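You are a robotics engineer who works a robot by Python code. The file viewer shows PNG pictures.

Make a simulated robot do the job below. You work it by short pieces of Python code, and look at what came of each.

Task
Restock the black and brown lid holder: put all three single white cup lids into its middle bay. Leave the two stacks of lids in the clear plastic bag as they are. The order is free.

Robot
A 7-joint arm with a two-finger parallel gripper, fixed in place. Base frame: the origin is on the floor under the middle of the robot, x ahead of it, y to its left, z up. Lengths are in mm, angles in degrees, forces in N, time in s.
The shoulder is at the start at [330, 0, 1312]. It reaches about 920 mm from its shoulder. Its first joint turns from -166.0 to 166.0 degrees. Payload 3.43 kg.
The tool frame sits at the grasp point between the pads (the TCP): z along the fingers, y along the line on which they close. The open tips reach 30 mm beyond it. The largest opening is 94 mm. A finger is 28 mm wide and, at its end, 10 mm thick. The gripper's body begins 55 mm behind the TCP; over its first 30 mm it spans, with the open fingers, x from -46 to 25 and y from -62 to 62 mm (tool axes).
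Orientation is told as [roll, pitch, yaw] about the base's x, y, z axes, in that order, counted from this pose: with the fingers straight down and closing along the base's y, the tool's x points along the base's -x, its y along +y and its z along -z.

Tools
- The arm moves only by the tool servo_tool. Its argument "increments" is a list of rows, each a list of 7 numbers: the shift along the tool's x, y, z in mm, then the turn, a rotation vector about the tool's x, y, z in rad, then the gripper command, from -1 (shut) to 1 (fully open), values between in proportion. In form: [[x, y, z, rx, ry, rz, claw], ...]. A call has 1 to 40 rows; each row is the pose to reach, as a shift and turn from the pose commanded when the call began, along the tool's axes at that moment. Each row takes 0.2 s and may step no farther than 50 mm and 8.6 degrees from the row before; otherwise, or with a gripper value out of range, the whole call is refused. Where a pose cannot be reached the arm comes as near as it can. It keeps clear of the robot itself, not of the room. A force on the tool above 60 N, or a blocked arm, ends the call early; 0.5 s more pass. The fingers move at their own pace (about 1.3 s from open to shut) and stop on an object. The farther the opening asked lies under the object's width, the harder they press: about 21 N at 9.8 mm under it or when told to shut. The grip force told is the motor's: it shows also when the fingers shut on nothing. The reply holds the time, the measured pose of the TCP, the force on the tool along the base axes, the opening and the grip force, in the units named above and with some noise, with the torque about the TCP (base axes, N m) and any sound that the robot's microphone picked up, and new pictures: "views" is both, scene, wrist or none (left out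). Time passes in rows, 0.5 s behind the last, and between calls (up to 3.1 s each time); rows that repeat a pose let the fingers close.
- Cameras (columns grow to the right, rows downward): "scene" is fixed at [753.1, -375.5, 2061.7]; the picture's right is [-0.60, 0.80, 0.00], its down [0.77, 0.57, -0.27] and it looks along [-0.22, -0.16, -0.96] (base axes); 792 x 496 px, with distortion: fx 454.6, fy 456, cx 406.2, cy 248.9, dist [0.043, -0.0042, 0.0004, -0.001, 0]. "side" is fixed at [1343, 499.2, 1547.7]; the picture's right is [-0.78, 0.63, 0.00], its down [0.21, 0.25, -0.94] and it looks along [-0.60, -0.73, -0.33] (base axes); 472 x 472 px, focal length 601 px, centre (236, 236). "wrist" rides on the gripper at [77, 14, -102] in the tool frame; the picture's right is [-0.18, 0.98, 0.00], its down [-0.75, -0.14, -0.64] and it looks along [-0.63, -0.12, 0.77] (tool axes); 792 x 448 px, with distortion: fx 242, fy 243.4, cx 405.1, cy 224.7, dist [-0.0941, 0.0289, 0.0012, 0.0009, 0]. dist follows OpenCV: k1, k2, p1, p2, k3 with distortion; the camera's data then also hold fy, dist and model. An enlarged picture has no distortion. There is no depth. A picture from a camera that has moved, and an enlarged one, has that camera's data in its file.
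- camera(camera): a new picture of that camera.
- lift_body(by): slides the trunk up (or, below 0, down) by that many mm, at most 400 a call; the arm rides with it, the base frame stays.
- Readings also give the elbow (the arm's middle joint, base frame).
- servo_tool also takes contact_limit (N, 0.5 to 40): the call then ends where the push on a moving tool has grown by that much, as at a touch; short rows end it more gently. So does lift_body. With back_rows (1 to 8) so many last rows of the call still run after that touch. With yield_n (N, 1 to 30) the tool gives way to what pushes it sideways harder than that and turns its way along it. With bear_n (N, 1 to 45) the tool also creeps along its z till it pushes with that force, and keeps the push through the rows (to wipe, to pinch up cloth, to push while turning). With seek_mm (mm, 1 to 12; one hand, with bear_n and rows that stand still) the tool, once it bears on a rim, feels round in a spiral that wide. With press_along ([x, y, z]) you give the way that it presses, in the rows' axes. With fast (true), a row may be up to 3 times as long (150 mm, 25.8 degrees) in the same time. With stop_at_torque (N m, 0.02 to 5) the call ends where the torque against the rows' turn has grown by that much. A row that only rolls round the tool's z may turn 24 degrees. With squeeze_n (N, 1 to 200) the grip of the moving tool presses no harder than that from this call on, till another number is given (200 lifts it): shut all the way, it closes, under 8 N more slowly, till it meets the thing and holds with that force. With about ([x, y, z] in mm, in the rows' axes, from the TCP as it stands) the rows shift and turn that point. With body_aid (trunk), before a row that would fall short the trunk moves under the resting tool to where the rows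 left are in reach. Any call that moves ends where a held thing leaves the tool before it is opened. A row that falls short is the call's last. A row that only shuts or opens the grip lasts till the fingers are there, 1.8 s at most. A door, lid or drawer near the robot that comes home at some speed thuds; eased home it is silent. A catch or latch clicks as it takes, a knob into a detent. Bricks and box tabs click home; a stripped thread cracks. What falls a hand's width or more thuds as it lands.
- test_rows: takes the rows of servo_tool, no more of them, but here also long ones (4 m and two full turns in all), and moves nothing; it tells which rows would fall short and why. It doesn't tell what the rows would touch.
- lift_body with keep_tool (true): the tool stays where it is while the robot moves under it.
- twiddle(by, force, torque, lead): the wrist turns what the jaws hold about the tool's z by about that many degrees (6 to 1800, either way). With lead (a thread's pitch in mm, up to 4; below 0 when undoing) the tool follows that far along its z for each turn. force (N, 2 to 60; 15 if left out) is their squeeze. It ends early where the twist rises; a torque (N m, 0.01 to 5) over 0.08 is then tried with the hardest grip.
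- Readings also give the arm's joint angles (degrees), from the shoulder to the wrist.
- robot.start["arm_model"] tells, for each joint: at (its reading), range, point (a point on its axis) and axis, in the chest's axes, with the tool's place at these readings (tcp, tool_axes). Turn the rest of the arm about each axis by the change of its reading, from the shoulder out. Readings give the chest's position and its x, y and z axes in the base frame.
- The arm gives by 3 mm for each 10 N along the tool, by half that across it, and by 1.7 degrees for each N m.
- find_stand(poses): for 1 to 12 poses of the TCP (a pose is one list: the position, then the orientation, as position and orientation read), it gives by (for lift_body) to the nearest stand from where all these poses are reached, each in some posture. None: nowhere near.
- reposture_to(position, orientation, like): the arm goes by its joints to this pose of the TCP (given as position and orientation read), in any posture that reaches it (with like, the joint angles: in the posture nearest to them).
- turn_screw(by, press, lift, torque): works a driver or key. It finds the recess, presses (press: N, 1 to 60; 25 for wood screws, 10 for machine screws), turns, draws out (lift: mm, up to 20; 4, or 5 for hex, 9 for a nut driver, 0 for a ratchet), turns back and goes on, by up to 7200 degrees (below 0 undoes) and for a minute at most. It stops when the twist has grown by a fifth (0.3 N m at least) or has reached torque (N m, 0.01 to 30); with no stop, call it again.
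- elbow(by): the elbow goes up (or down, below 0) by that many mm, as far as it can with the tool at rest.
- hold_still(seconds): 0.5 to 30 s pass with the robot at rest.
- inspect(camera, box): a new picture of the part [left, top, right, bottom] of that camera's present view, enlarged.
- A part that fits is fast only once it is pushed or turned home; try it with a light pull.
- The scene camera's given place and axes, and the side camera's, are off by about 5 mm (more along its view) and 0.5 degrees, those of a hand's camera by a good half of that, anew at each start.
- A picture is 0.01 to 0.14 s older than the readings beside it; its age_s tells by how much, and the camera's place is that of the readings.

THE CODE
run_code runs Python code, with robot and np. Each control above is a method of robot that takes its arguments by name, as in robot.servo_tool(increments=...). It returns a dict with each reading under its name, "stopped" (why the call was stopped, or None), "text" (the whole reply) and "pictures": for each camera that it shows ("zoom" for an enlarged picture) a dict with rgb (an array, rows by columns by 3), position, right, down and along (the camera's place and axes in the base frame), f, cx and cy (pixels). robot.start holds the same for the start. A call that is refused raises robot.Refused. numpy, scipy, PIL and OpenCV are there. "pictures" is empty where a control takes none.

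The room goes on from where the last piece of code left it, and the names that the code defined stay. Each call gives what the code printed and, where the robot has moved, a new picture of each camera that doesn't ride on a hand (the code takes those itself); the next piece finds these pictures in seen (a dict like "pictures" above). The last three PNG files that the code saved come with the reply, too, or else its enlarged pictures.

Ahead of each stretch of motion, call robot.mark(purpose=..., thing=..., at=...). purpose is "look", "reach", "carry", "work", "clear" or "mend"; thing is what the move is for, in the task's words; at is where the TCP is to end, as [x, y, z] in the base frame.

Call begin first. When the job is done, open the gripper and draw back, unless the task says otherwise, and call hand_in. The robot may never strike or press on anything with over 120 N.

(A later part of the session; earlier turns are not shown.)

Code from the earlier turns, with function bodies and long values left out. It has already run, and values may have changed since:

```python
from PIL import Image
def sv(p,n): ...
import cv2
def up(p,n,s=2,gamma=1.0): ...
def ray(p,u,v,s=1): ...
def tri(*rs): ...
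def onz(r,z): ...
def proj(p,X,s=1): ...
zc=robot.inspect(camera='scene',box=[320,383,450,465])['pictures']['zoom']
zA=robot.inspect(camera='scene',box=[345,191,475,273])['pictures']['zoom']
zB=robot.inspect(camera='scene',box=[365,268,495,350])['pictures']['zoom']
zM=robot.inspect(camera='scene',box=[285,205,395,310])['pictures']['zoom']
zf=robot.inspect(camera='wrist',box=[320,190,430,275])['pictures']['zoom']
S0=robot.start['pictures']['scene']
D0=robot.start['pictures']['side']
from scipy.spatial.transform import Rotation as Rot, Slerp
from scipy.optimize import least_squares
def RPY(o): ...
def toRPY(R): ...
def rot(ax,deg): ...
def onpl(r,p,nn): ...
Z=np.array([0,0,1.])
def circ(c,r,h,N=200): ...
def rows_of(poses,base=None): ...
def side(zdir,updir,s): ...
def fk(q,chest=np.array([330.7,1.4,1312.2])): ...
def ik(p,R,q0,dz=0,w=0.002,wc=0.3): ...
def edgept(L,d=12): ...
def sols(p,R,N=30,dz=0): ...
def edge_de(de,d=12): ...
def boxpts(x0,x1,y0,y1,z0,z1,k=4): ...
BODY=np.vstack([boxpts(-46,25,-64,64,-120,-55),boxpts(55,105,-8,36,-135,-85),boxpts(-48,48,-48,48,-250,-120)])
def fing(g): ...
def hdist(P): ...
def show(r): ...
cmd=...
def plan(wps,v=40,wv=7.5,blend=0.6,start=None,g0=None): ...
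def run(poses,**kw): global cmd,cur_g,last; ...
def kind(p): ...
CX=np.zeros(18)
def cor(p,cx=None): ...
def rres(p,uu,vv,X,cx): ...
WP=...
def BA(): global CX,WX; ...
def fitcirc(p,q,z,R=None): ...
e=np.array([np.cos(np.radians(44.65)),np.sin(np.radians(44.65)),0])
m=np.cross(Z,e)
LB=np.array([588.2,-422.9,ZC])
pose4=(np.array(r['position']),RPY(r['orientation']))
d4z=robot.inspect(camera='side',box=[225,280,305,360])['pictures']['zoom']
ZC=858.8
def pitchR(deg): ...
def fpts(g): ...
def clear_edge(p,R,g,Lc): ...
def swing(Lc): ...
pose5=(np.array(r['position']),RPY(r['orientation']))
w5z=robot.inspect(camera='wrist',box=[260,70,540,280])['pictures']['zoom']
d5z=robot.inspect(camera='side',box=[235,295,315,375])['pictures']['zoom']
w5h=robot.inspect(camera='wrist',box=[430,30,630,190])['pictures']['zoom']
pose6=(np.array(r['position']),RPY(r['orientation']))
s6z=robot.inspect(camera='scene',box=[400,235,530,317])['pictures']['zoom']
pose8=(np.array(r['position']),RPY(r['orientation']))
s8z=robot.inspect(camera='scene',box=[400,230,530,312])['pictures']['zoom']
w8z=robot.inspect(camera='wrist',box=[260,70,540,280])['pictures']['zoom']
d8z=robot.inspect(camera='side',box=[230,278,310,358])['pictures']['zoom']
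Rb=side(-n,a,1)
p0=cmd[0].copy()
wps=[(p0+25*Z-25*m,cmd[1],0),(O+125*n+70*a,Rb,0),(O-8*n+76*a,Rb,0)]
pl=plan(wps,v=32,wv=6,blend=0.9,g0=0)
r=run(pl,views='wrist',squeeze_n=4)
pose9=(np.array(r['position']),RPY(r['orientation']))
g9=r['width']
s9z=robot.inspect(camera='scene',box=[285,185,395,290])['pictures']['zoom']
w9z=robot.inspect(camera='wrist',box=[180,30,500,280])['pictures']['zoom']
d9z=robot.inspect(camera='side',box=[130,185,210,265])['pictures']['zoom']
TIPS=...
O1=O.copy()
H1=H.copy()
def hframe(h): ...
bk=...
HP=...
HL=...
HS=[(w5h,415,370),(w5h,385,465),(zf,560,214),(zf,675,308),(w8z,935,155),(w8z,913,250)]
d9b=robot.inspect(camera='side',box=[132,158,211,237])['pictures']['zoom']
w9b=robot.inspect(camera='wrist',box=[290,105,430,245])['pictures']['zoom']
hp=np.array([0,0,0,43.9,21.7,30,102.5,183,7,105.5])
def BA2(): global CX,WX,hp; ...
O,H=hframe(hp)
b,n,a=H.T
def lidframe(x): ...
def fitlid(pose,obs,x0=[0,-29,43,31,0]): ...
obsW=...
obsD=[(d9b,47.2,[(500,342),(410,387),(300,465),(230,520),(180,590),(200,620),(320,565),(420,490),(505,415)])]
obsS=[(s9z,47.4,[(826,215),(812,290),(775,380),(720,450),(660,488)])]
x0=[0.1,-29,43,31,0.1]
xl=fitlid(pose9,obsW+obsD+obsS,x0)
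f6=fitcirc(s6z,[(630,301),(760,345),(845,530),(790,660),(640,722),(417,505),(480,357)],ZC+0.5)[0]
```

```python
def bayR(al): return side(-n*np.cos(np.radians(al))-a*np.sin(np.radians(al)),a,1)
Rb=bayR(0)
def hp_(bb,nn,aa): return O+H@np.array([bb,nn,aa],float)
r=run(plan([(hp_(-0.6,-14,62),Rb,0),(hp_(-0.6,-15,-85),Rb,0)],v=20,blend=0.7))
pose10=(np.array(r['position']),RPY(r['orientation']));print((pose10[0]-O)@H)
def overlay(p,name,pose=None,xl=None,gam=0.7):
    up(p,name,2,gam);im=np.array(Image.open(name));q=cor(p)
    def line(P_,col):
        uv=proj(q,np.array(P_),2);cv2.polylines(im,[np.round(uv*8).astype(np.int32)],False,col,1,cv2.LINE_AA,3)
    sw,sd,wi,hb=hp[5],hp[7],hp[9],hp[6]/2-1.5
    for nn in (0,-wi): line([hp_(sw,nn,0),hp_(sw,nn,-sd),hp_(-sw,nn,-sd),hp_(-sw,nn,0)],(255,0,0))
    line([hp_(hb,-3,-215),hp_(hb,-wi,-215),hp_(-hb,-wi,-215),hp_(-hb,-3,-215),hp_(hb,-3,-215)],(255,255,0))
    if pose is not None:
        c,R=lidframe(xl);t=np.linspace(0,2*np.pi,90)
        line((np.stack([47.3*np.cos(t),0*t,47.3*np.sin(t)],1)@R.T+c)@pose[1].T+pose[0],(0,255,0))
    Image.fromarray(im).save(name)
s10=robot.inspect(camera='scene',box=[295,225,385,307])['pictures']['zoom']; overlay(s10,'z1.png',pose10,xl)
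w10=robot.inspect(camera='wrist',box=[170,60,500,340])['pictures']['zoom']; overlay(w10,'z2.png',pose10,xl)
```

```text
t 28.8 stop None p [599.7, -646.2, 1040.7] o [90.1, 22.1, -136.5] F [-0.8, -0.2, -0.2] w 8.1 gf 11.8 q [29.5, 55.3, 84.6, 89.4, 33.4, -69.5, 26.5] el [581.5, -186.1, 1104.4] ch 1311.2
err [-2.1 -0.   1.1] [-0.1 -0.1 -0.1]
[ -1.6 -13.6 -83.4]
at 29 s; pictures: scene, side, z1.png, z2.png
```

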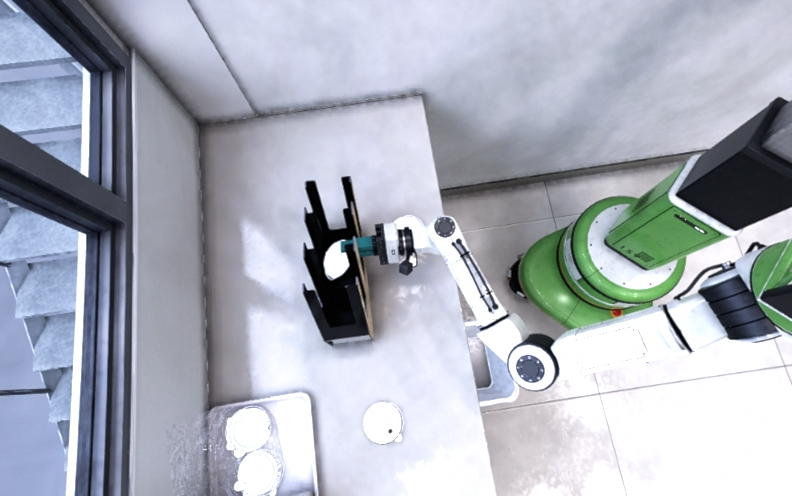

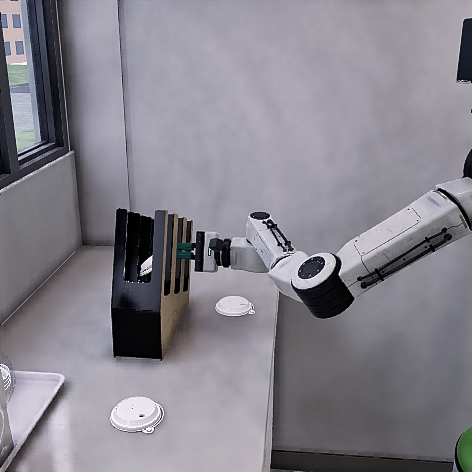

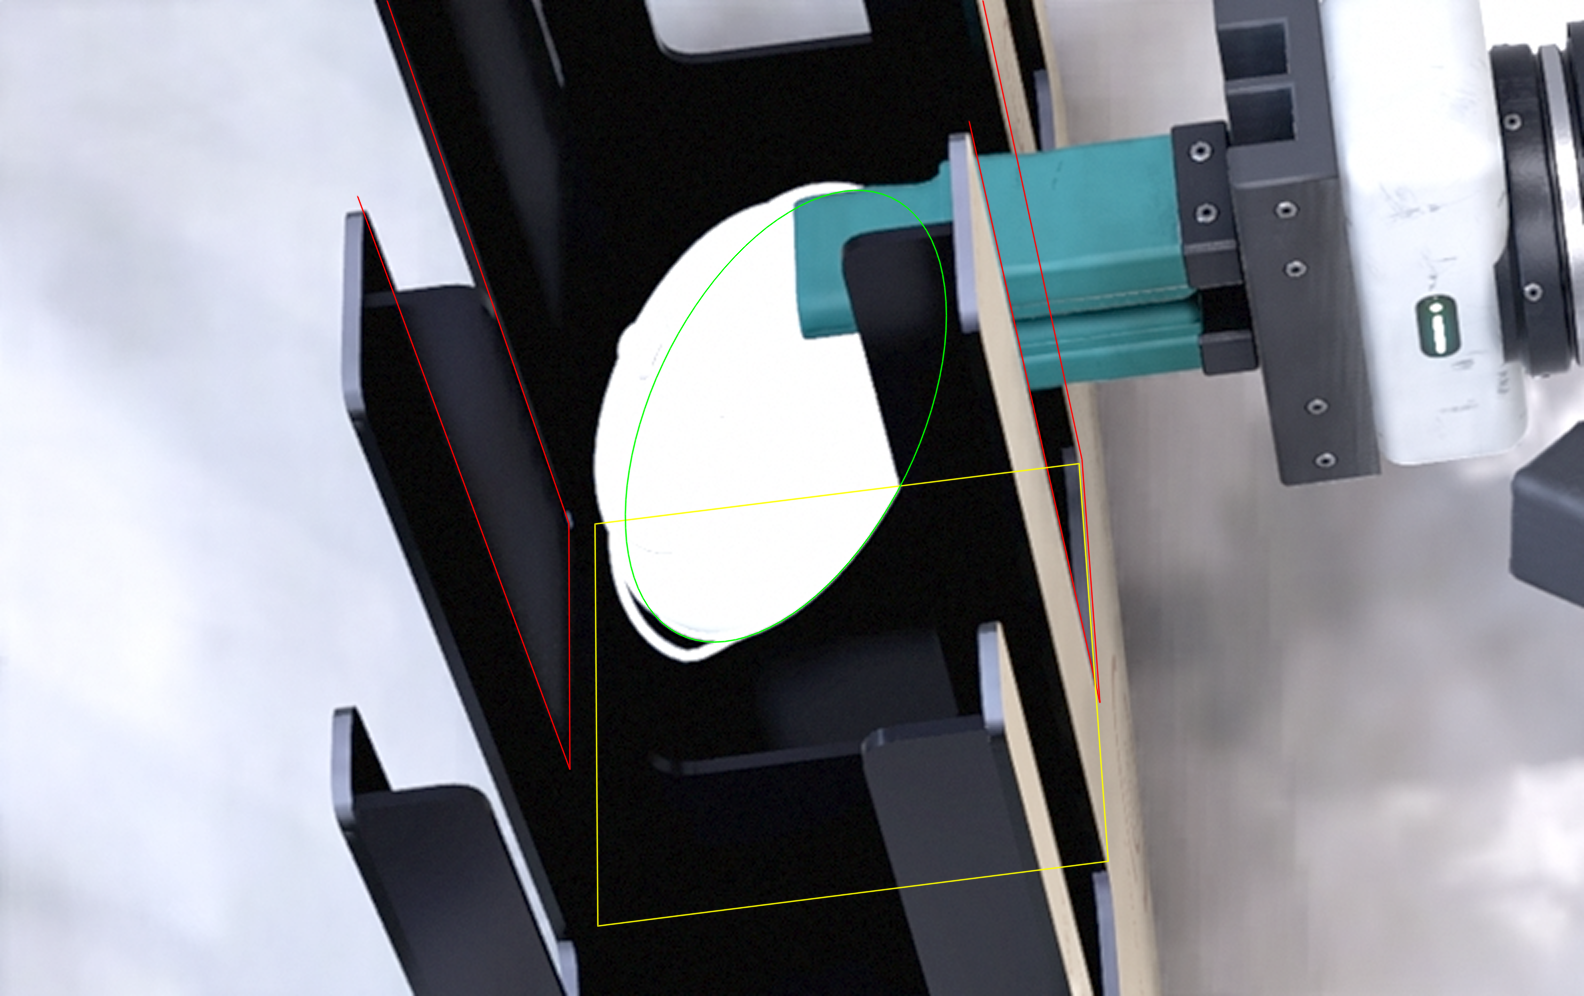

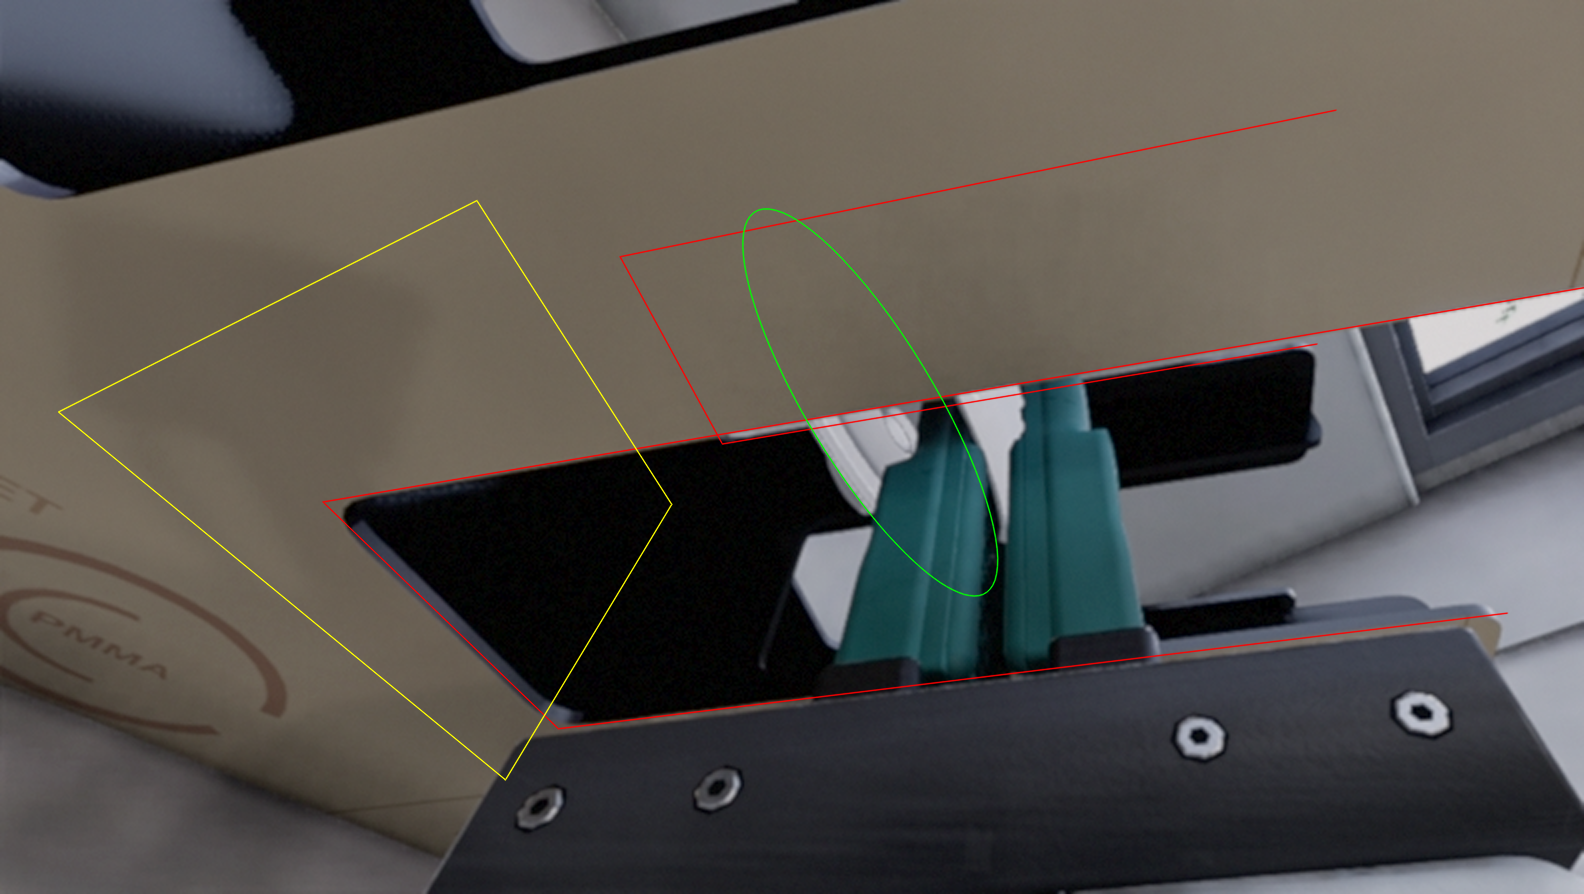

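```python
r=run(plan([(hp_(-0.2,-17,-145),Rb,0)],v=5,blend=0),contact_limit=2.5)
pose11=(np.array(r['position']),RPY(r['orientation']));print((pose11[0]-O)@H,np.array(r['wrist_force'])@H)
s11=robot.inspect(camera='scene',box=[295,235,385,317])['pictures']['zoom']; overlay(s11,'z1.png',pose11,xl)
w11=robot.inspect(camera='wrist',box=[220,100,480,310])['pictures']['zoom']; overlay(w11,'z2.png',pose11,xl,0.55)
def Qpose(nq,aq,al,g,zq=2,bb=-0.5):
    R=bayR(al);return (hp_(bb,nq,aq)-R@np.array([0,-g/2,zq]),R,g)
def bayclear(p,R,g):
    F=(np.vstack([boxpts(-14,14,-g/2,-g/2-10,3,30,14),boxpts(-14,14,-g/2,-g/2-14.5,-55,3,30)])@R.T+p-O)@H
    sill=np.hypot(np.maximum(0,np.abs(F[:,1]+1.5)-1.5),np.maximum(0,F[:,2]+hp[7])).min()
    B=(np.vstack([boxpts(-25,25,-57,57,-120,-55),boxpts(-46,-20,-25,25,-90,-48),boxpts(55,105,-8,36,-135,-85)])@R.T+p-O)@H
    tip=(p+R@np.array([0,-g/2,30])-O)@H
    return np.array([sill,B[:,1].min(),F[:,2].min()+215,tip[1],tip[2],np.degrees(np.arcsin(-R[:,2]@a))])
def release(da=0,nq=-18):
    return [Qpose(nq,-170+da,22,26),Qpose(nq+2,-171+da,34,26,zq=30),Qpose(30,-135+da,40,26,zq=30)]
st=(cmd[0],cmd[1])
pl=plan(release(),v=9,wv=5,blend=0.5,start=st,g0=26)
for q in pl: print(bayclear(*q))
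print(robot.test_rows(increments=rows_of(pl))['text'])
```

```text
t 32.0 stop None p [620.1, -631.7, 984.3] o [90.0, 22.1, -136.5] F [-0.3, 0.2, 0.1] w 8.1 gf 11.6 q [27.6, 51.9, 88.1, 84.4, 39.0, -65.6, 20.0] el [571.5, -167.4, 1084.5] ch 1310.9
err [0.2 0.1 0.2] [ 0. -0. -0.]
[   0.1  -17.1 -144.9] [-0.   0.4  0.1]
[  13.5   29.7   41.2  -46.9 -160.3    2.1]
[  11.9   26.5   38.6  -46.5 -165.2    6.8]
[  10.2   22.8   34.9  -45.9 -170.4   11.8]
[   8.4   16.2   30.1  -45.  -175.4   16.7]
[   7.3   10.7   26.8  -42.6 -178.9   21.6]
[   8.    11.    28.5  -35.  -177.5   25.9]
[  12.    13.2   32.   -25.5 -174.3   29.9]
[  10.8   16.    36.1  -16.4 -170.5   33.4]
[  13.1   20.9   41.5   -8.7 -165.3   34.9]
[  19.4   26.3   47.2   -1.5 -159.7   35.9]
[  27.3   31.8   53.     5.8 -154.    36.8]
[  35.9   37.3   58.8   13.  -148.3   37.8]
[  44.8   42.8   64.5   20.2 -142.7   38.7]
[  53.3   47.8   69.9   27.  -137.4   39.6]
[  57.1   50.1   72.3   30.  -135.    40. ]
every row is in reach
at 32 s; pictures: scene, side, z1.png, z2.png
```

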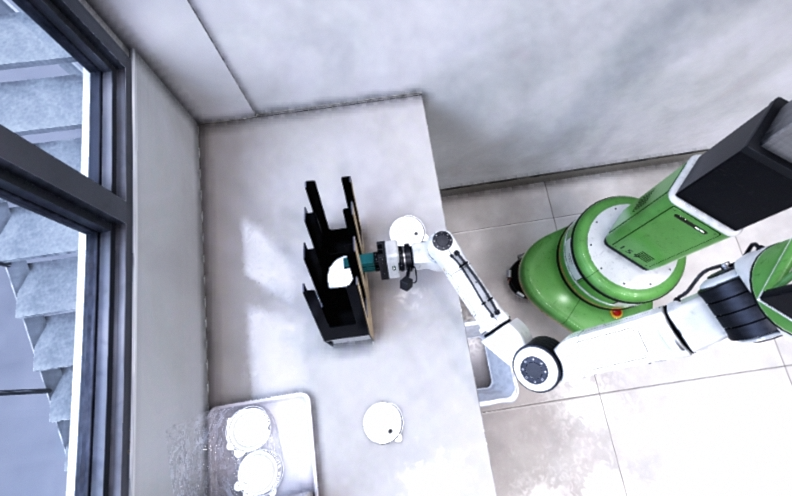

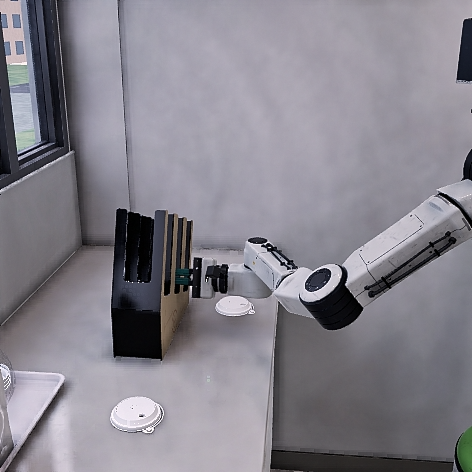

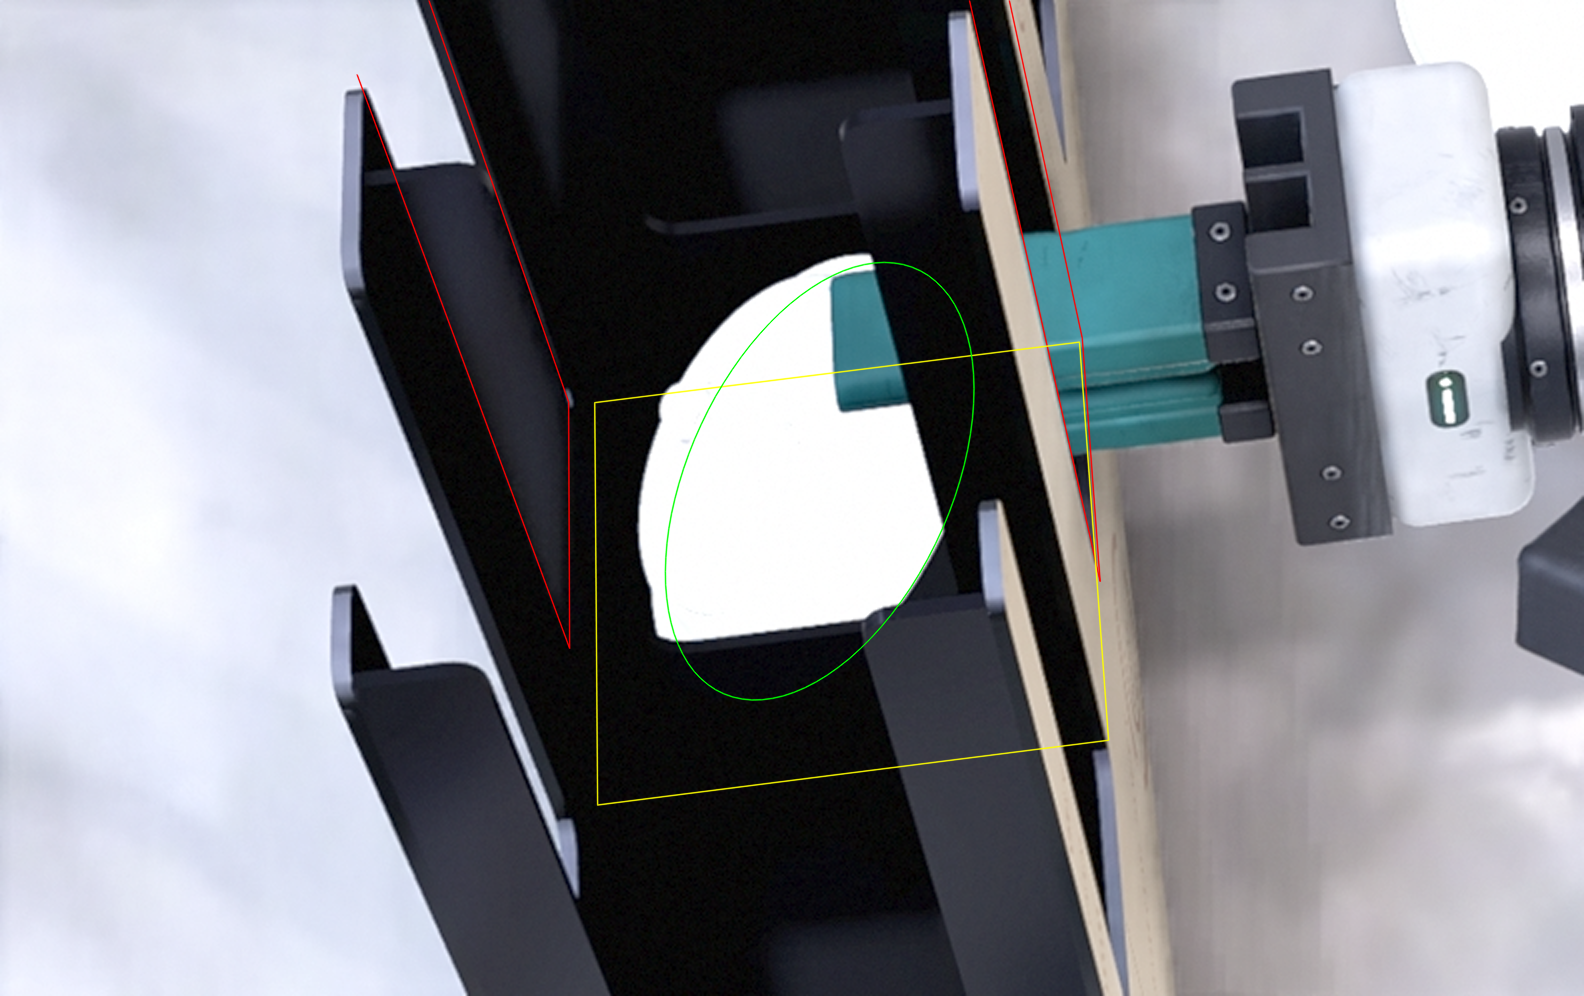

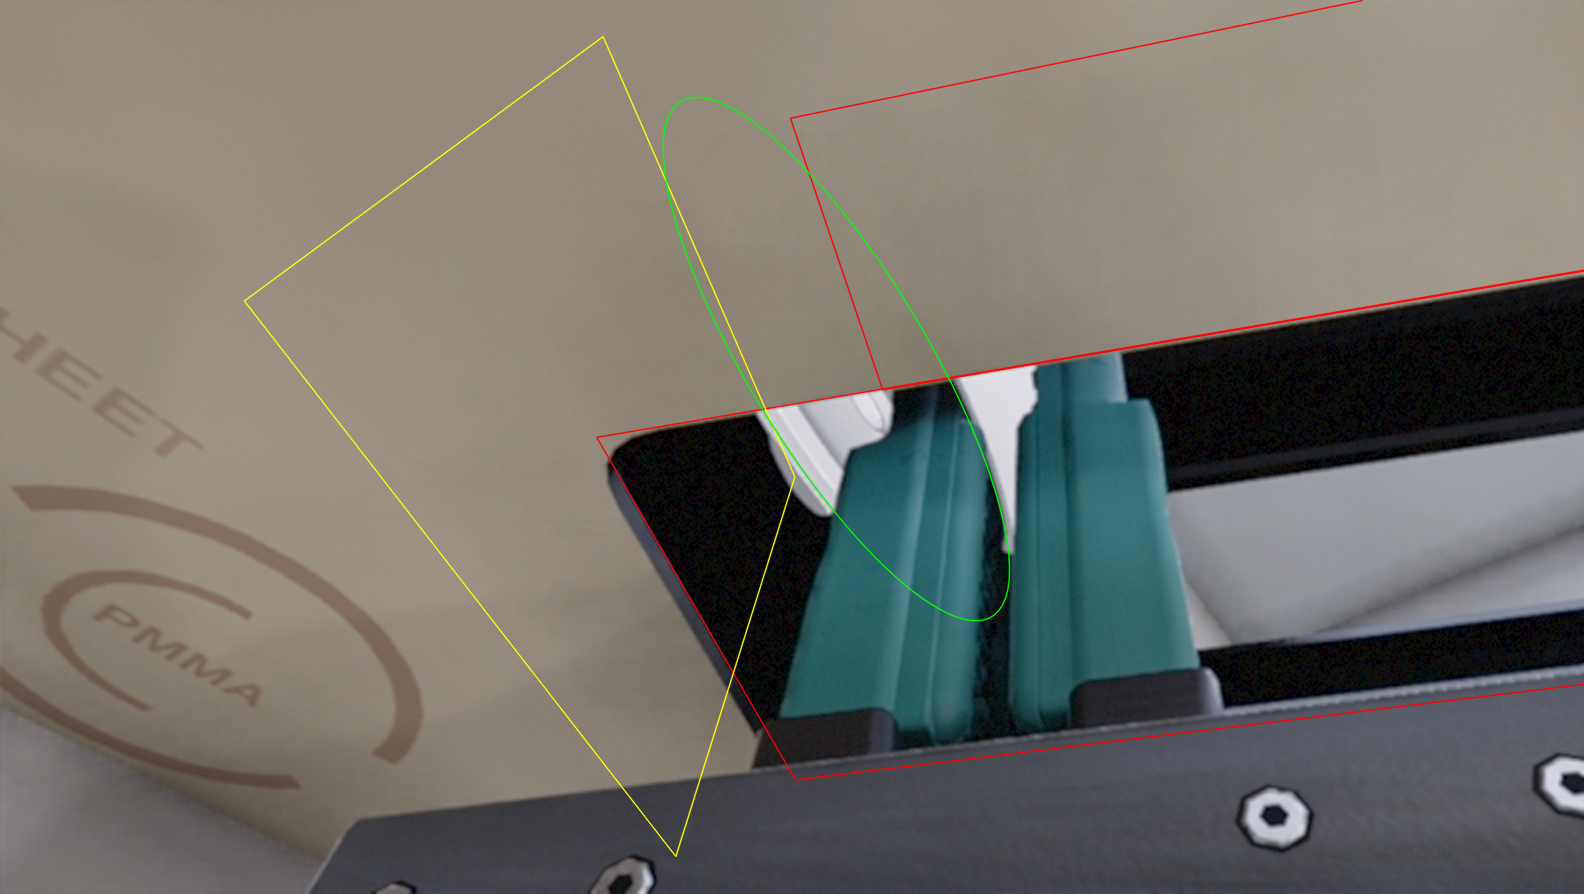

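```python
def release(da=0,nq=-18):
    return [Qpose(nq,-172+da,22,26),Qpose(nq+2,-174+da,34,26,zq=30),Qpose(8,-155+da,37,26,zq=30)]
rl=release()
robot.mark(purpose='clear',thing='single white cup lid',at=[float(x) for x in rl[-1][0]])
pl=[(cmd[0],cmd[1],26)]+plan(rl,v=9,wv=5,blend=0.5,g0=26)
r=run(pl)
pose12=(np.array(r['position']),RPY(r['orientation']))
s12=robot.inspect(camera='scene',box=[295,235,385,317])['pictures']['zoom']; overlay(s12,'z1.png')
w12=robot.inspect(camera='wrist',box=[220,60,480,270])['pictures']['zoom']; overlay(w12,'z2.png',gam=0.55)
```

```text
t 35.4 stop None p [586.1, -605.5, 1000.7] o [52.9, 22.2, -136.6] F [-0.1, -0.2, -0.4] w 26.6 gf 0.1 q [34.2, 57.3, 73.4, 86.6, -0.4, -89.8, 41.8] el [574.5, -211.0, 1120.3] ch 1311.3
err [-0.2  1.5 -0.4] [ 0.1 -0.  -0.1]
at 35 s; pictures: scene, side, z1.png, z2.png
```

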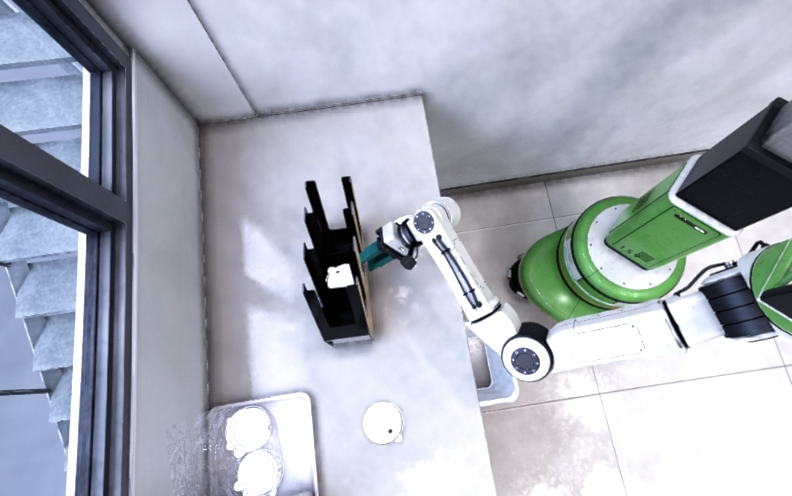

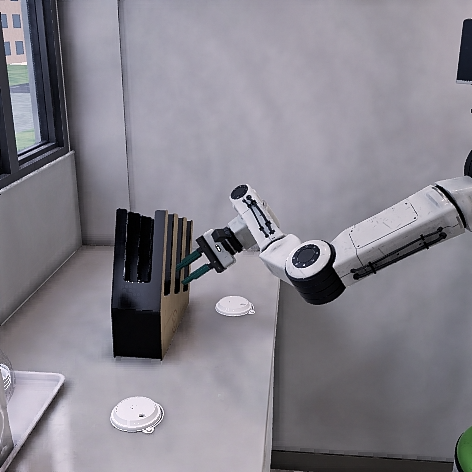

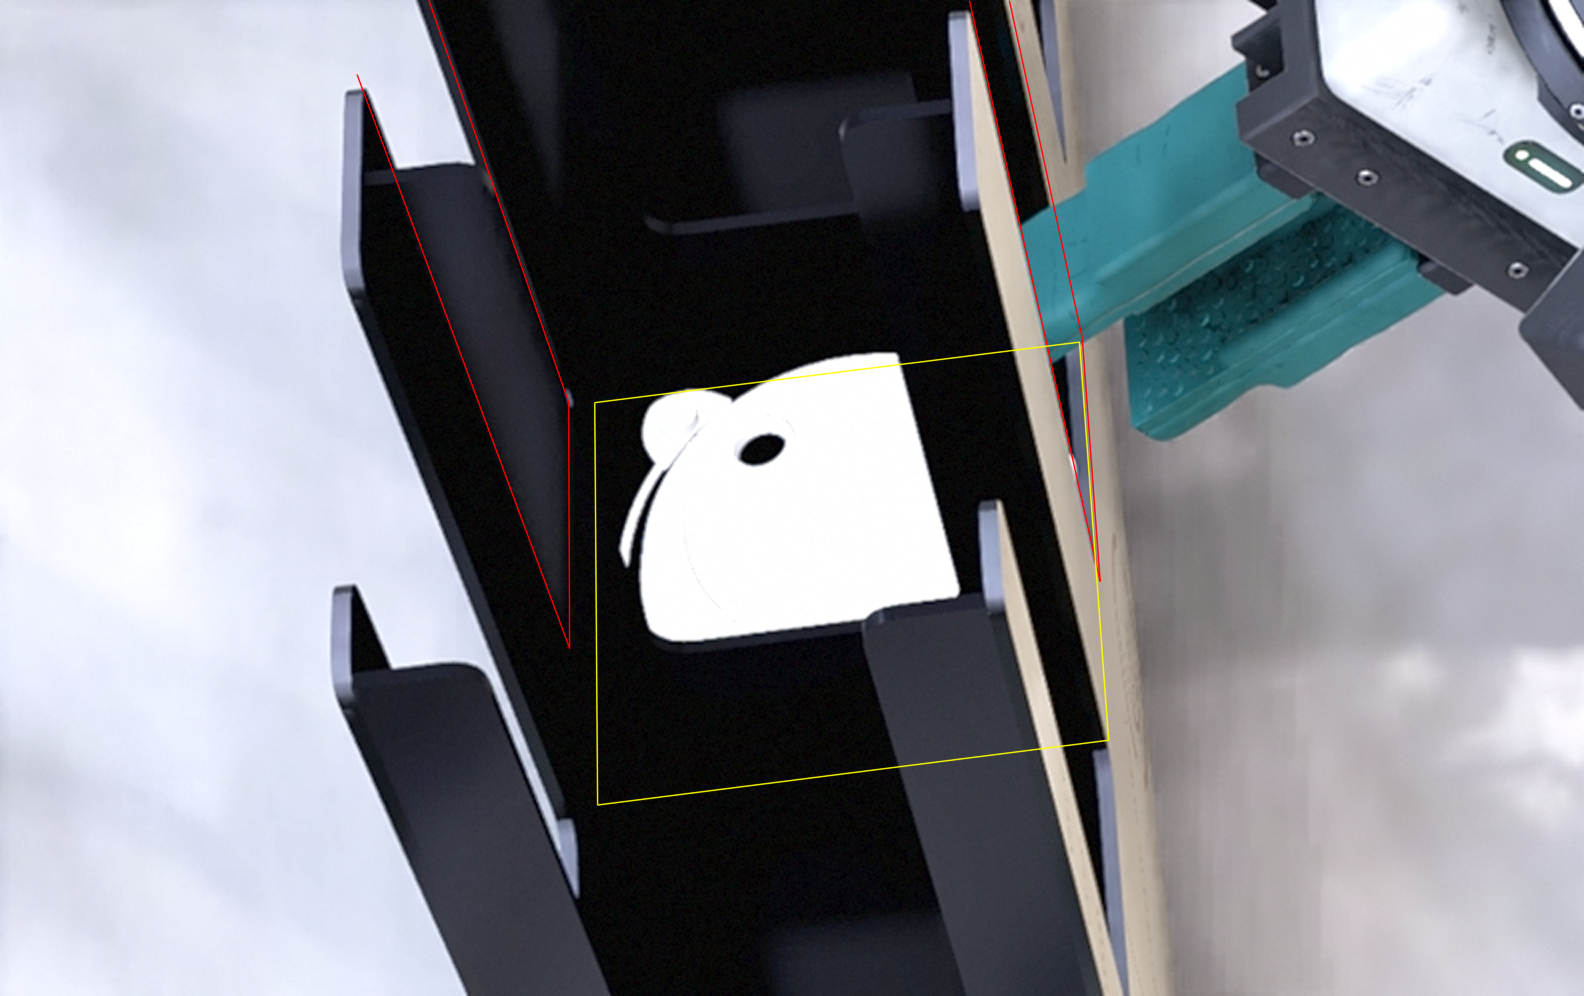

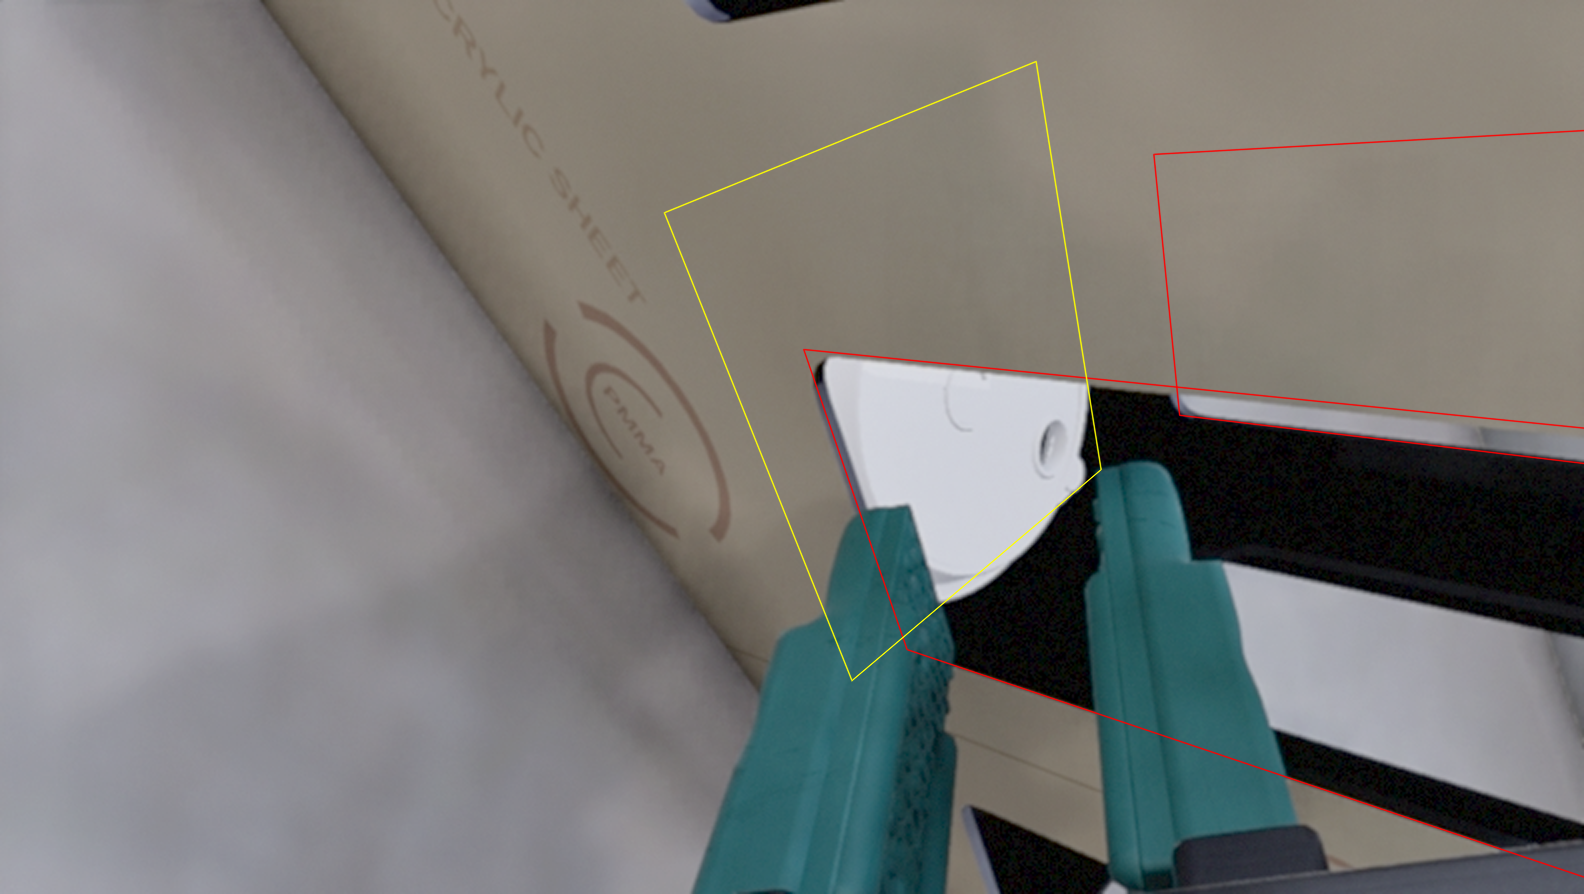

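```python
w12b=robot.inspect(camera='wrist',box=[335,125,435,225])['pictures']['zoom']; up(w12b,'z1.png',2,1.3)
s12b=robot.inspect(camera='scene',box=[335,255,385,295])['pictures']['zoom']; up(s12b,'z2.png',2,0.8)
d12=robot.inspect(camera='side',box=[150,255,210,315])['pictures']['zoom']; up(d12,'z3.png',2,0.7)
X,er=tri(ray(cor(s12),762,446,2),ray(cor(w12),1052,449,2));print('hole',(X-O)@H,er)
print('rim at wall',(onpl(ray(cor(s12),1076,466,2),hp_(0,-3,0),n)-O)@H)
for uv in [(895,352),(830,360),(780,377)]: print((onpl(ray(cor(s12),*uv,2),hp_(-49.5,0,0),b)-O)@H)
```

```text
hole [ -22.7  -69.4 -199.2] [0.4 0.4]
rim at wall [   2.7   -3.  -185.1]
[ -49.5  -41.9 -209.1]
[ -49.5  -55.8 -209.1]
[ -49.5  -67.2 -213. ]
at 35 s; pictures: z1.png, z2.png, z3.png
```

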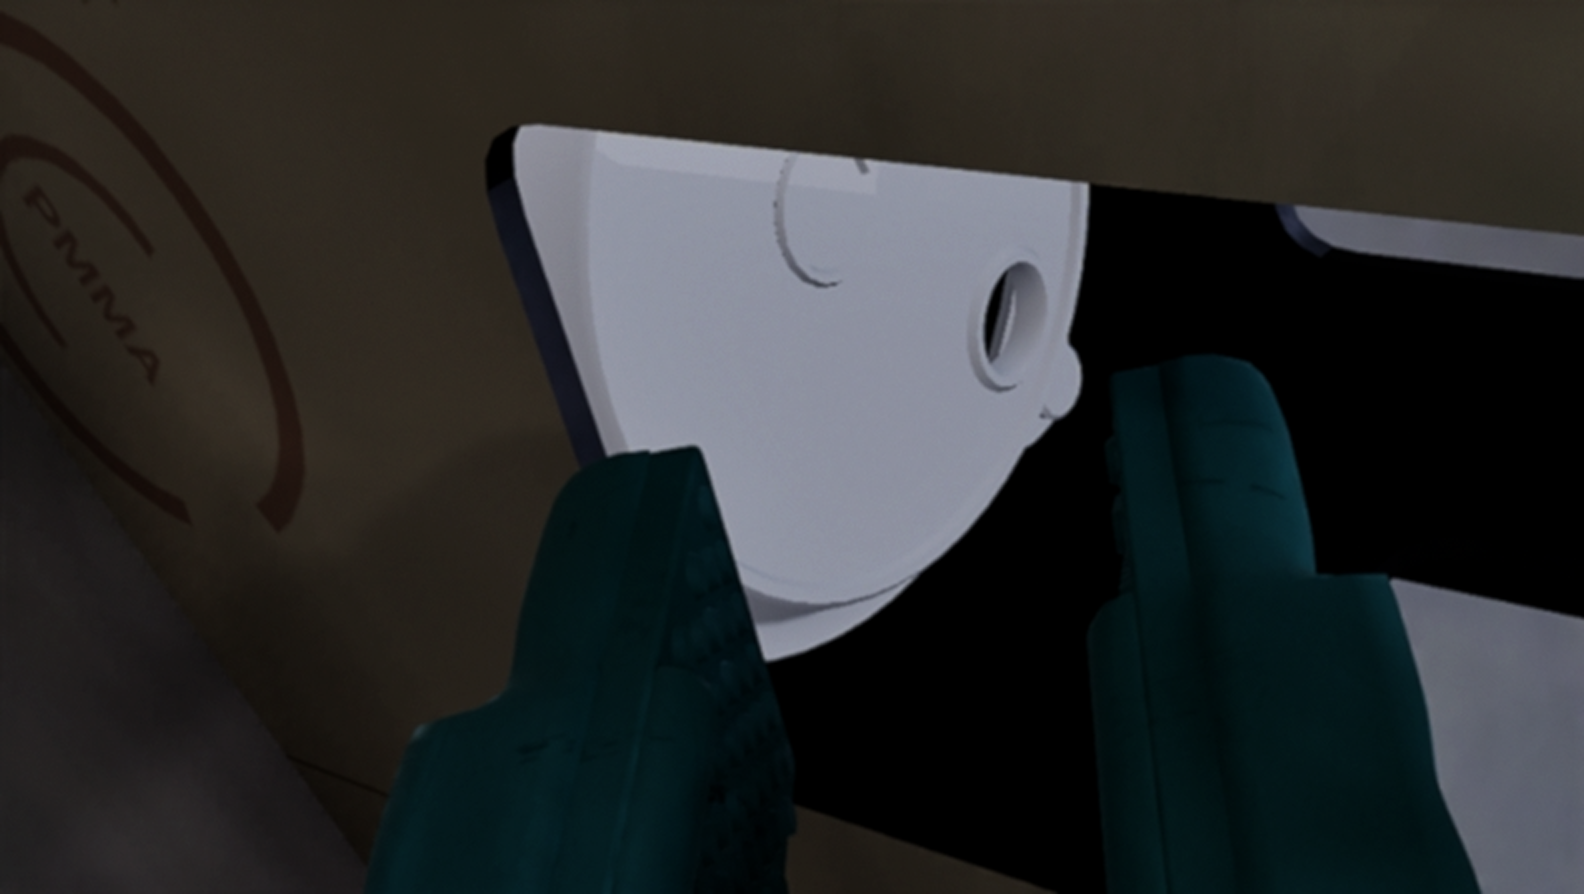

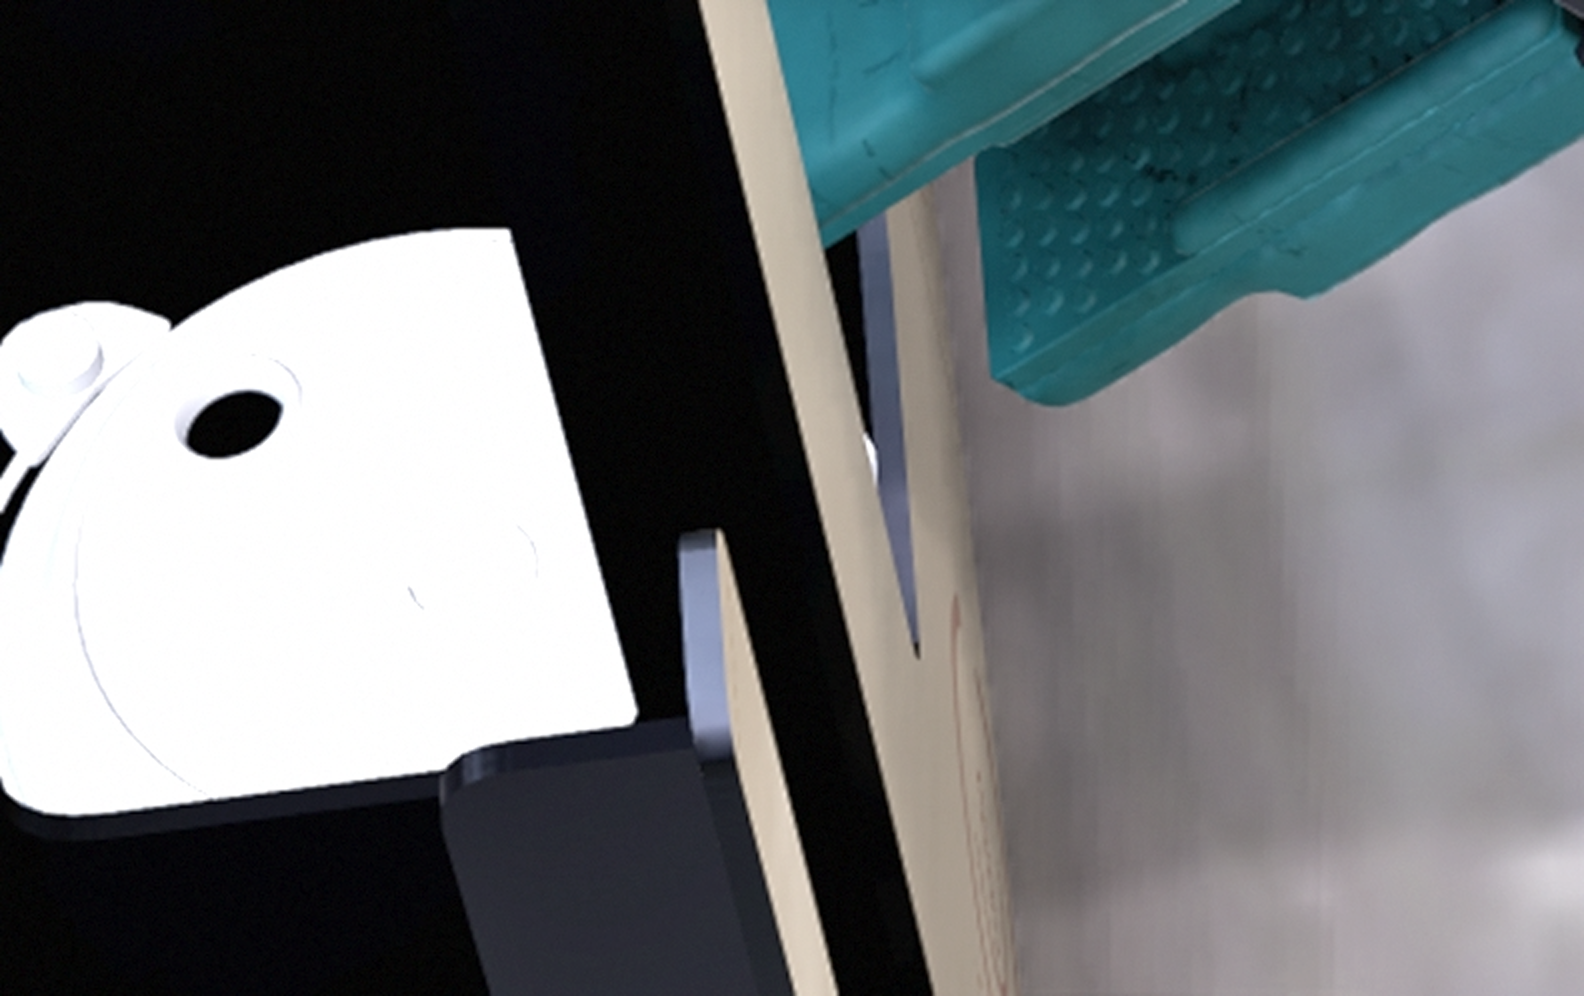

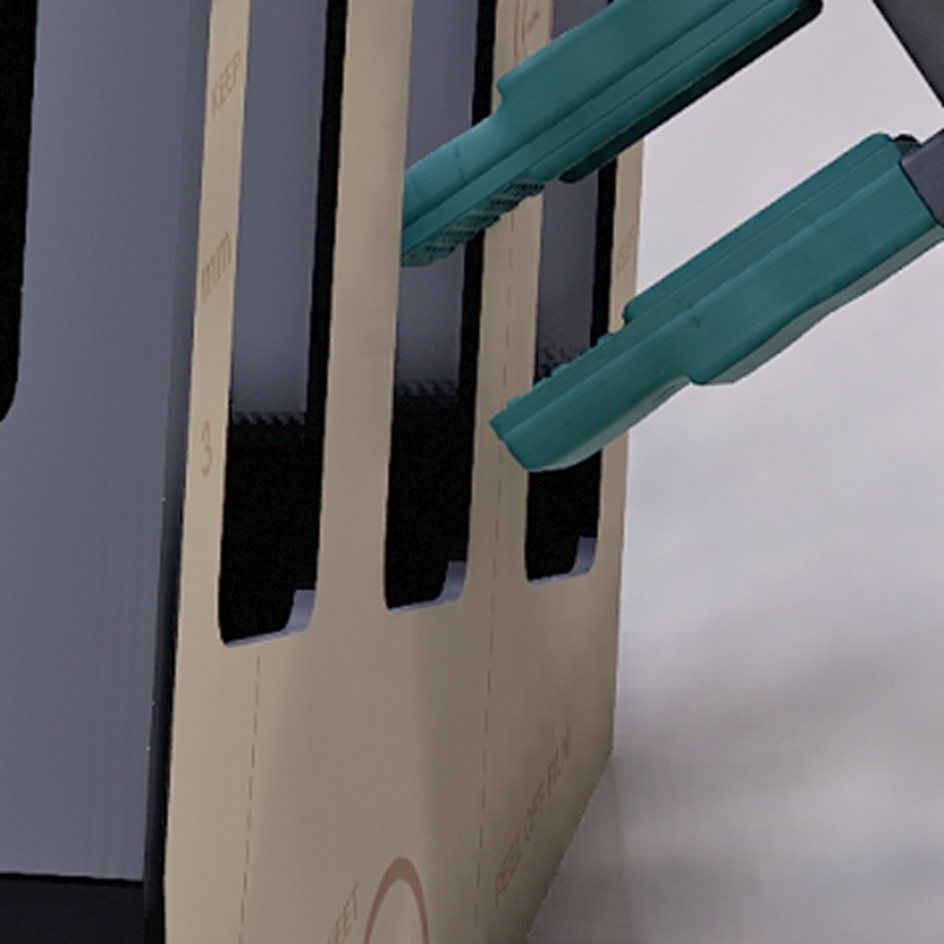

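```python
def fitbay(obs,pts=(),x0=(0.1,-55,-215,0.1,0.1)):
    t=np.linspace(0,2*np.pi,2000)
    rs=[(ray(cor(p),uu,vv,2),rad,hh) for p,rad,hh,q in obs for uu,vv in q]
    def f(x):
        R=H@rot([1,0,0],x[3])@rot([0,1,0],x[4]);c=O+H@x[:3];res=[]
        for (o,d),rad,hh in rs:
            C=np.stack([rad*np.cos(t),rad*np.sin(t),0*t+hh],1)@R.T+c
            cc=c+hh*R[:,2];X=onpl((o,d),cc,R[:,2])
            res.append(np.linalg.norm(np.cross(C-o,d),axis=1).min()*np.sign(np.linalg.norm(X-cc)-rad))
        for X,rad,hh in pts:
            l=(X-c)@R;res+=[np.hypot(l[0],l[1])-rad,l[2]-hh]
        return np.array(res)
    J=lambda x:np.stack([(f(x+0.05*np.eye(5)[i])-f(x-0.05*np.eye(5)[i]))/0.1 for i in range(5)],1)
    rr=least_squares(f,np.array(x0,float),jac=J);print(rr.x,'res',rr.fun);return rr.x
x1=fitbay([(w12b,37.1,16.7,[(593,135),(587,250),(600,360),(625,450),(745,587),(820,604),(915,575),(1020,455),(1080,280),(1088,190)]),(s12b,35.9,16.5,[(76,590),(100,690),(200,788)])],[(X,26.5,17)])
```

```text
[  -3.9  -50.4 -215.5   -0.2   -0.5] res [ 0.3 -0.1 -0.3 -0.1 -0.4 -0.3  0.1  0.1  0.2  0.2 -0.6 -0.1 -0.3  0.1 -0.6]
at 35 s; pictures: none, as the robot has not moved
```

```python
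for uv in [(190,238),(193,222),(192,248)]:
    for du in (-30,0,30,60):
        X=onpl(ray(cor(D0),*uv),LB+du*e,e);print(uv,du,(X-LB)@n,X[2])
for uv in [(396,317),(400,305),(412,292)]:
    X=onz(ray(cor(S0),*uv),1101);print((X-LB)@n,(X-LB)@e)
fa=fitcirc(zA,[(542,505),(600,375),(715,311),(590,635),(755,708),(880,665),(959,505)],ZC+.5)[0]
fc=fitcirc(zc,[(526,495),(993,485),(760,239),(757,739),(600,310),(590,660),(880,700)],ZC+.5)[0]
fb=fitcirc(zB,[(1023,525),(950,365),(830,308),(805,744),(650,675),(960,680),(585,520)],ZC+.5)[0]
print(fa,fb,fc)
LA=np.array([*fa[:2],ZC]);LC=np.array([*fc[:2],ZC])
print('A n',(LA-O)@n,'tab',np.degrees(np.arctan2(*(WX['plugA']-LA)[[1,0]])),'C tab',np.degrees(np.arctan2(*(WX['holeC']-LC)[[1,0]])))
# camera box in tool frame from scene picture
for uv in [(1380,790),(1470,837),(1535,720),(1565,720),(1078,245),(1100,207),(1250,190)]:
    print(uv,(onpl(ray(cor(s6z),*uv,2),pose6[0]+14*Z,Z)-pose6[0])@pose6[1])
for y in (100,110,120,135): print(y,hdist(BODY@RPY([0,0,y]).T+LA+38*Z), ik(LA+38*Z,RPY([0,0,y]),np.array([49,70,90,47,-75,-76,150]))[0])
```

```text
(190, 238) -30 -105.38422734309368 1115.6753518625312
(190, 238) 0 -99.16501462944227 1126.4352206515243
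(190, 238) 30 -92.94580191579085 1137.1950894405172
(190, 238) 60 -86.72658920213959 1147.95495822951
(193, 222) -30 -98.122295784961 1152.1434418684778
(193, 222) 0 -92.08420197509868 1161.9937647009597
(193, 222) 30 -86.04610816523646 1171.8440875334413
(193, 222) 60 -80.00801435537423 1181.694410365923
(192, 248) -30 -101.48828963706646 1092.8811030641286
(192, 248) 0 -95.36624500616244 1104.2094802894812
(192, 248) 30 -89.24420037525836 1115.5378575148336
(192, 248) 60 -83.12215574435443 1126.866234740186
-89.84593569093978 31.804674340243512
-78.44268982618466 8.155903301494106
-49.70074050973394 -15.465827253490492
[ 451.6 -601.6   47.2] [ 587.4 -422.7   47.2] [ 881.1 -360.7   47.3]
A n 120.83020941065666 tab 109.13228686495312 C tab 85.74637777946232
(1380, 790) [ 89.5  14.2 -96.1]
(1470, 837) [ 102.1   14.2 -113. ]
(1535, 720) [  79.5   14.3 -132. ]
(1565, 720) [  80.4   14.3 -138.3]
(1078, 245) [-38.   14.3 -55.3]
(1100, 207) [-45.7  14.3 -61.7]
(1250, 190) [-44.8  14.4 -95. ]
100 26.883588152732376 [ 50.4  71.9  93.9  46.  -79.4 -74.8 161.5]
110 19.367018501677787 [ 50.4  71.4  92.6  46.1 -78.  -75.4 151.6]
120 14.872587575589314 [ 50.3  70.9  91.4  46.1 -76.9 -75.9 141.7]
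135 12.941252871275442 [ 50.3  70.3  89.9  46.2 -75.5 -76.5 126.8]
at 35 s; pictures: none, as the robot has not moved
```

```python
RgA=RPY([0,0,105])
def mixR(Ra,Rb_,t): return Slerp([0,1],Rot.from_matrix([Ra,Rb_]))([t]).as_matrix()[0]
p0,R0c=cmd
wps=[(p0+45*n+12*a,mixR(R0c,RgA,0.08),30),(LA+22*n+40*e+125*Z,mixR(R0c,RgA,0.65),88),(LA+70*Z,RgA,88)]
pl=plan(wps,v=22,wv=7.8)
cl=[hdist(BODY@R.T+p) for p,R,g in pl];print(np.array(cl));print(np.array([((p-205*R[:,2])-O)@n for p,R,g in pl]));print(np.array([hdist(fpts(g)@R.T+p) for p,R,g in pl]))
tx=robot.test_rows(increments=rows_of(pl))['text'];print(tx)
assert min(cl)>15 and 'every' in tx
robot.mark(purpose='reach',thing='single white cup lid',at=[float(x) for x in LA+38.5*Z])
r=run(pl,squeeze_n=5)
pose13=(np.array(r['position']),RPY(r['orientation']))
def lidover(p,name,L):
    up(p,name,2,1);im=np.array(Image.open(name));q=cor(p)
    for rad,hh,col in ((47.3,0.5,(255,0,0)),(35.9,16.7,(0,0,255))):
        cv2.polylines(im,[np.round(proj(q,circ(L,rad,ZC+hh),2)*8).astype(np.int32)],False,col,1,cv2.LINE_AA,3)
    Image.fromarray(im).save(name)
w13=robot.inspect(camera='wrist',box=[280,50,520,240])['pictures']['zoom']; lidover(w13,'z2.png',LA)
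```

```text
[34.2 49.4 64.7 72.8 78.6 79.8 75.5 72.1 69.9 69.  69.2 67.1 58.3 46.7 37.2 29.4 24.5 22.8]
[195.  211.  226.5 233.4 235.7 236.2 235.2 233.  229.7 225.4 220.1 210.4 194.2 175.9 158.2 140.7 126.7 120.8]
[  0.    7.2  23.3  32.2  39.1  46.7  55.5  65.3  76.5  88.9 102.  112.6 112.3 104.4  96.8  89.3  81.9  78.6]
every row is in reach
t 39.5 stop None p [450.8, -602.1, 929.8] o [-0.1, 0.1, 104.9] F [0.5, 0.0, 0.2] w 87.1 gf 0.0 q [48.6, 68.5, 79.9, 51.6, -66.9, -84.2, 155.8] el [531.5, -286.5, 1183.0] ch 1312.4
err [-0.8 -0.5  1. ] [-0.1 -0.1 -0.1]
at 40 s; pictures: scene, side, z2.png
```

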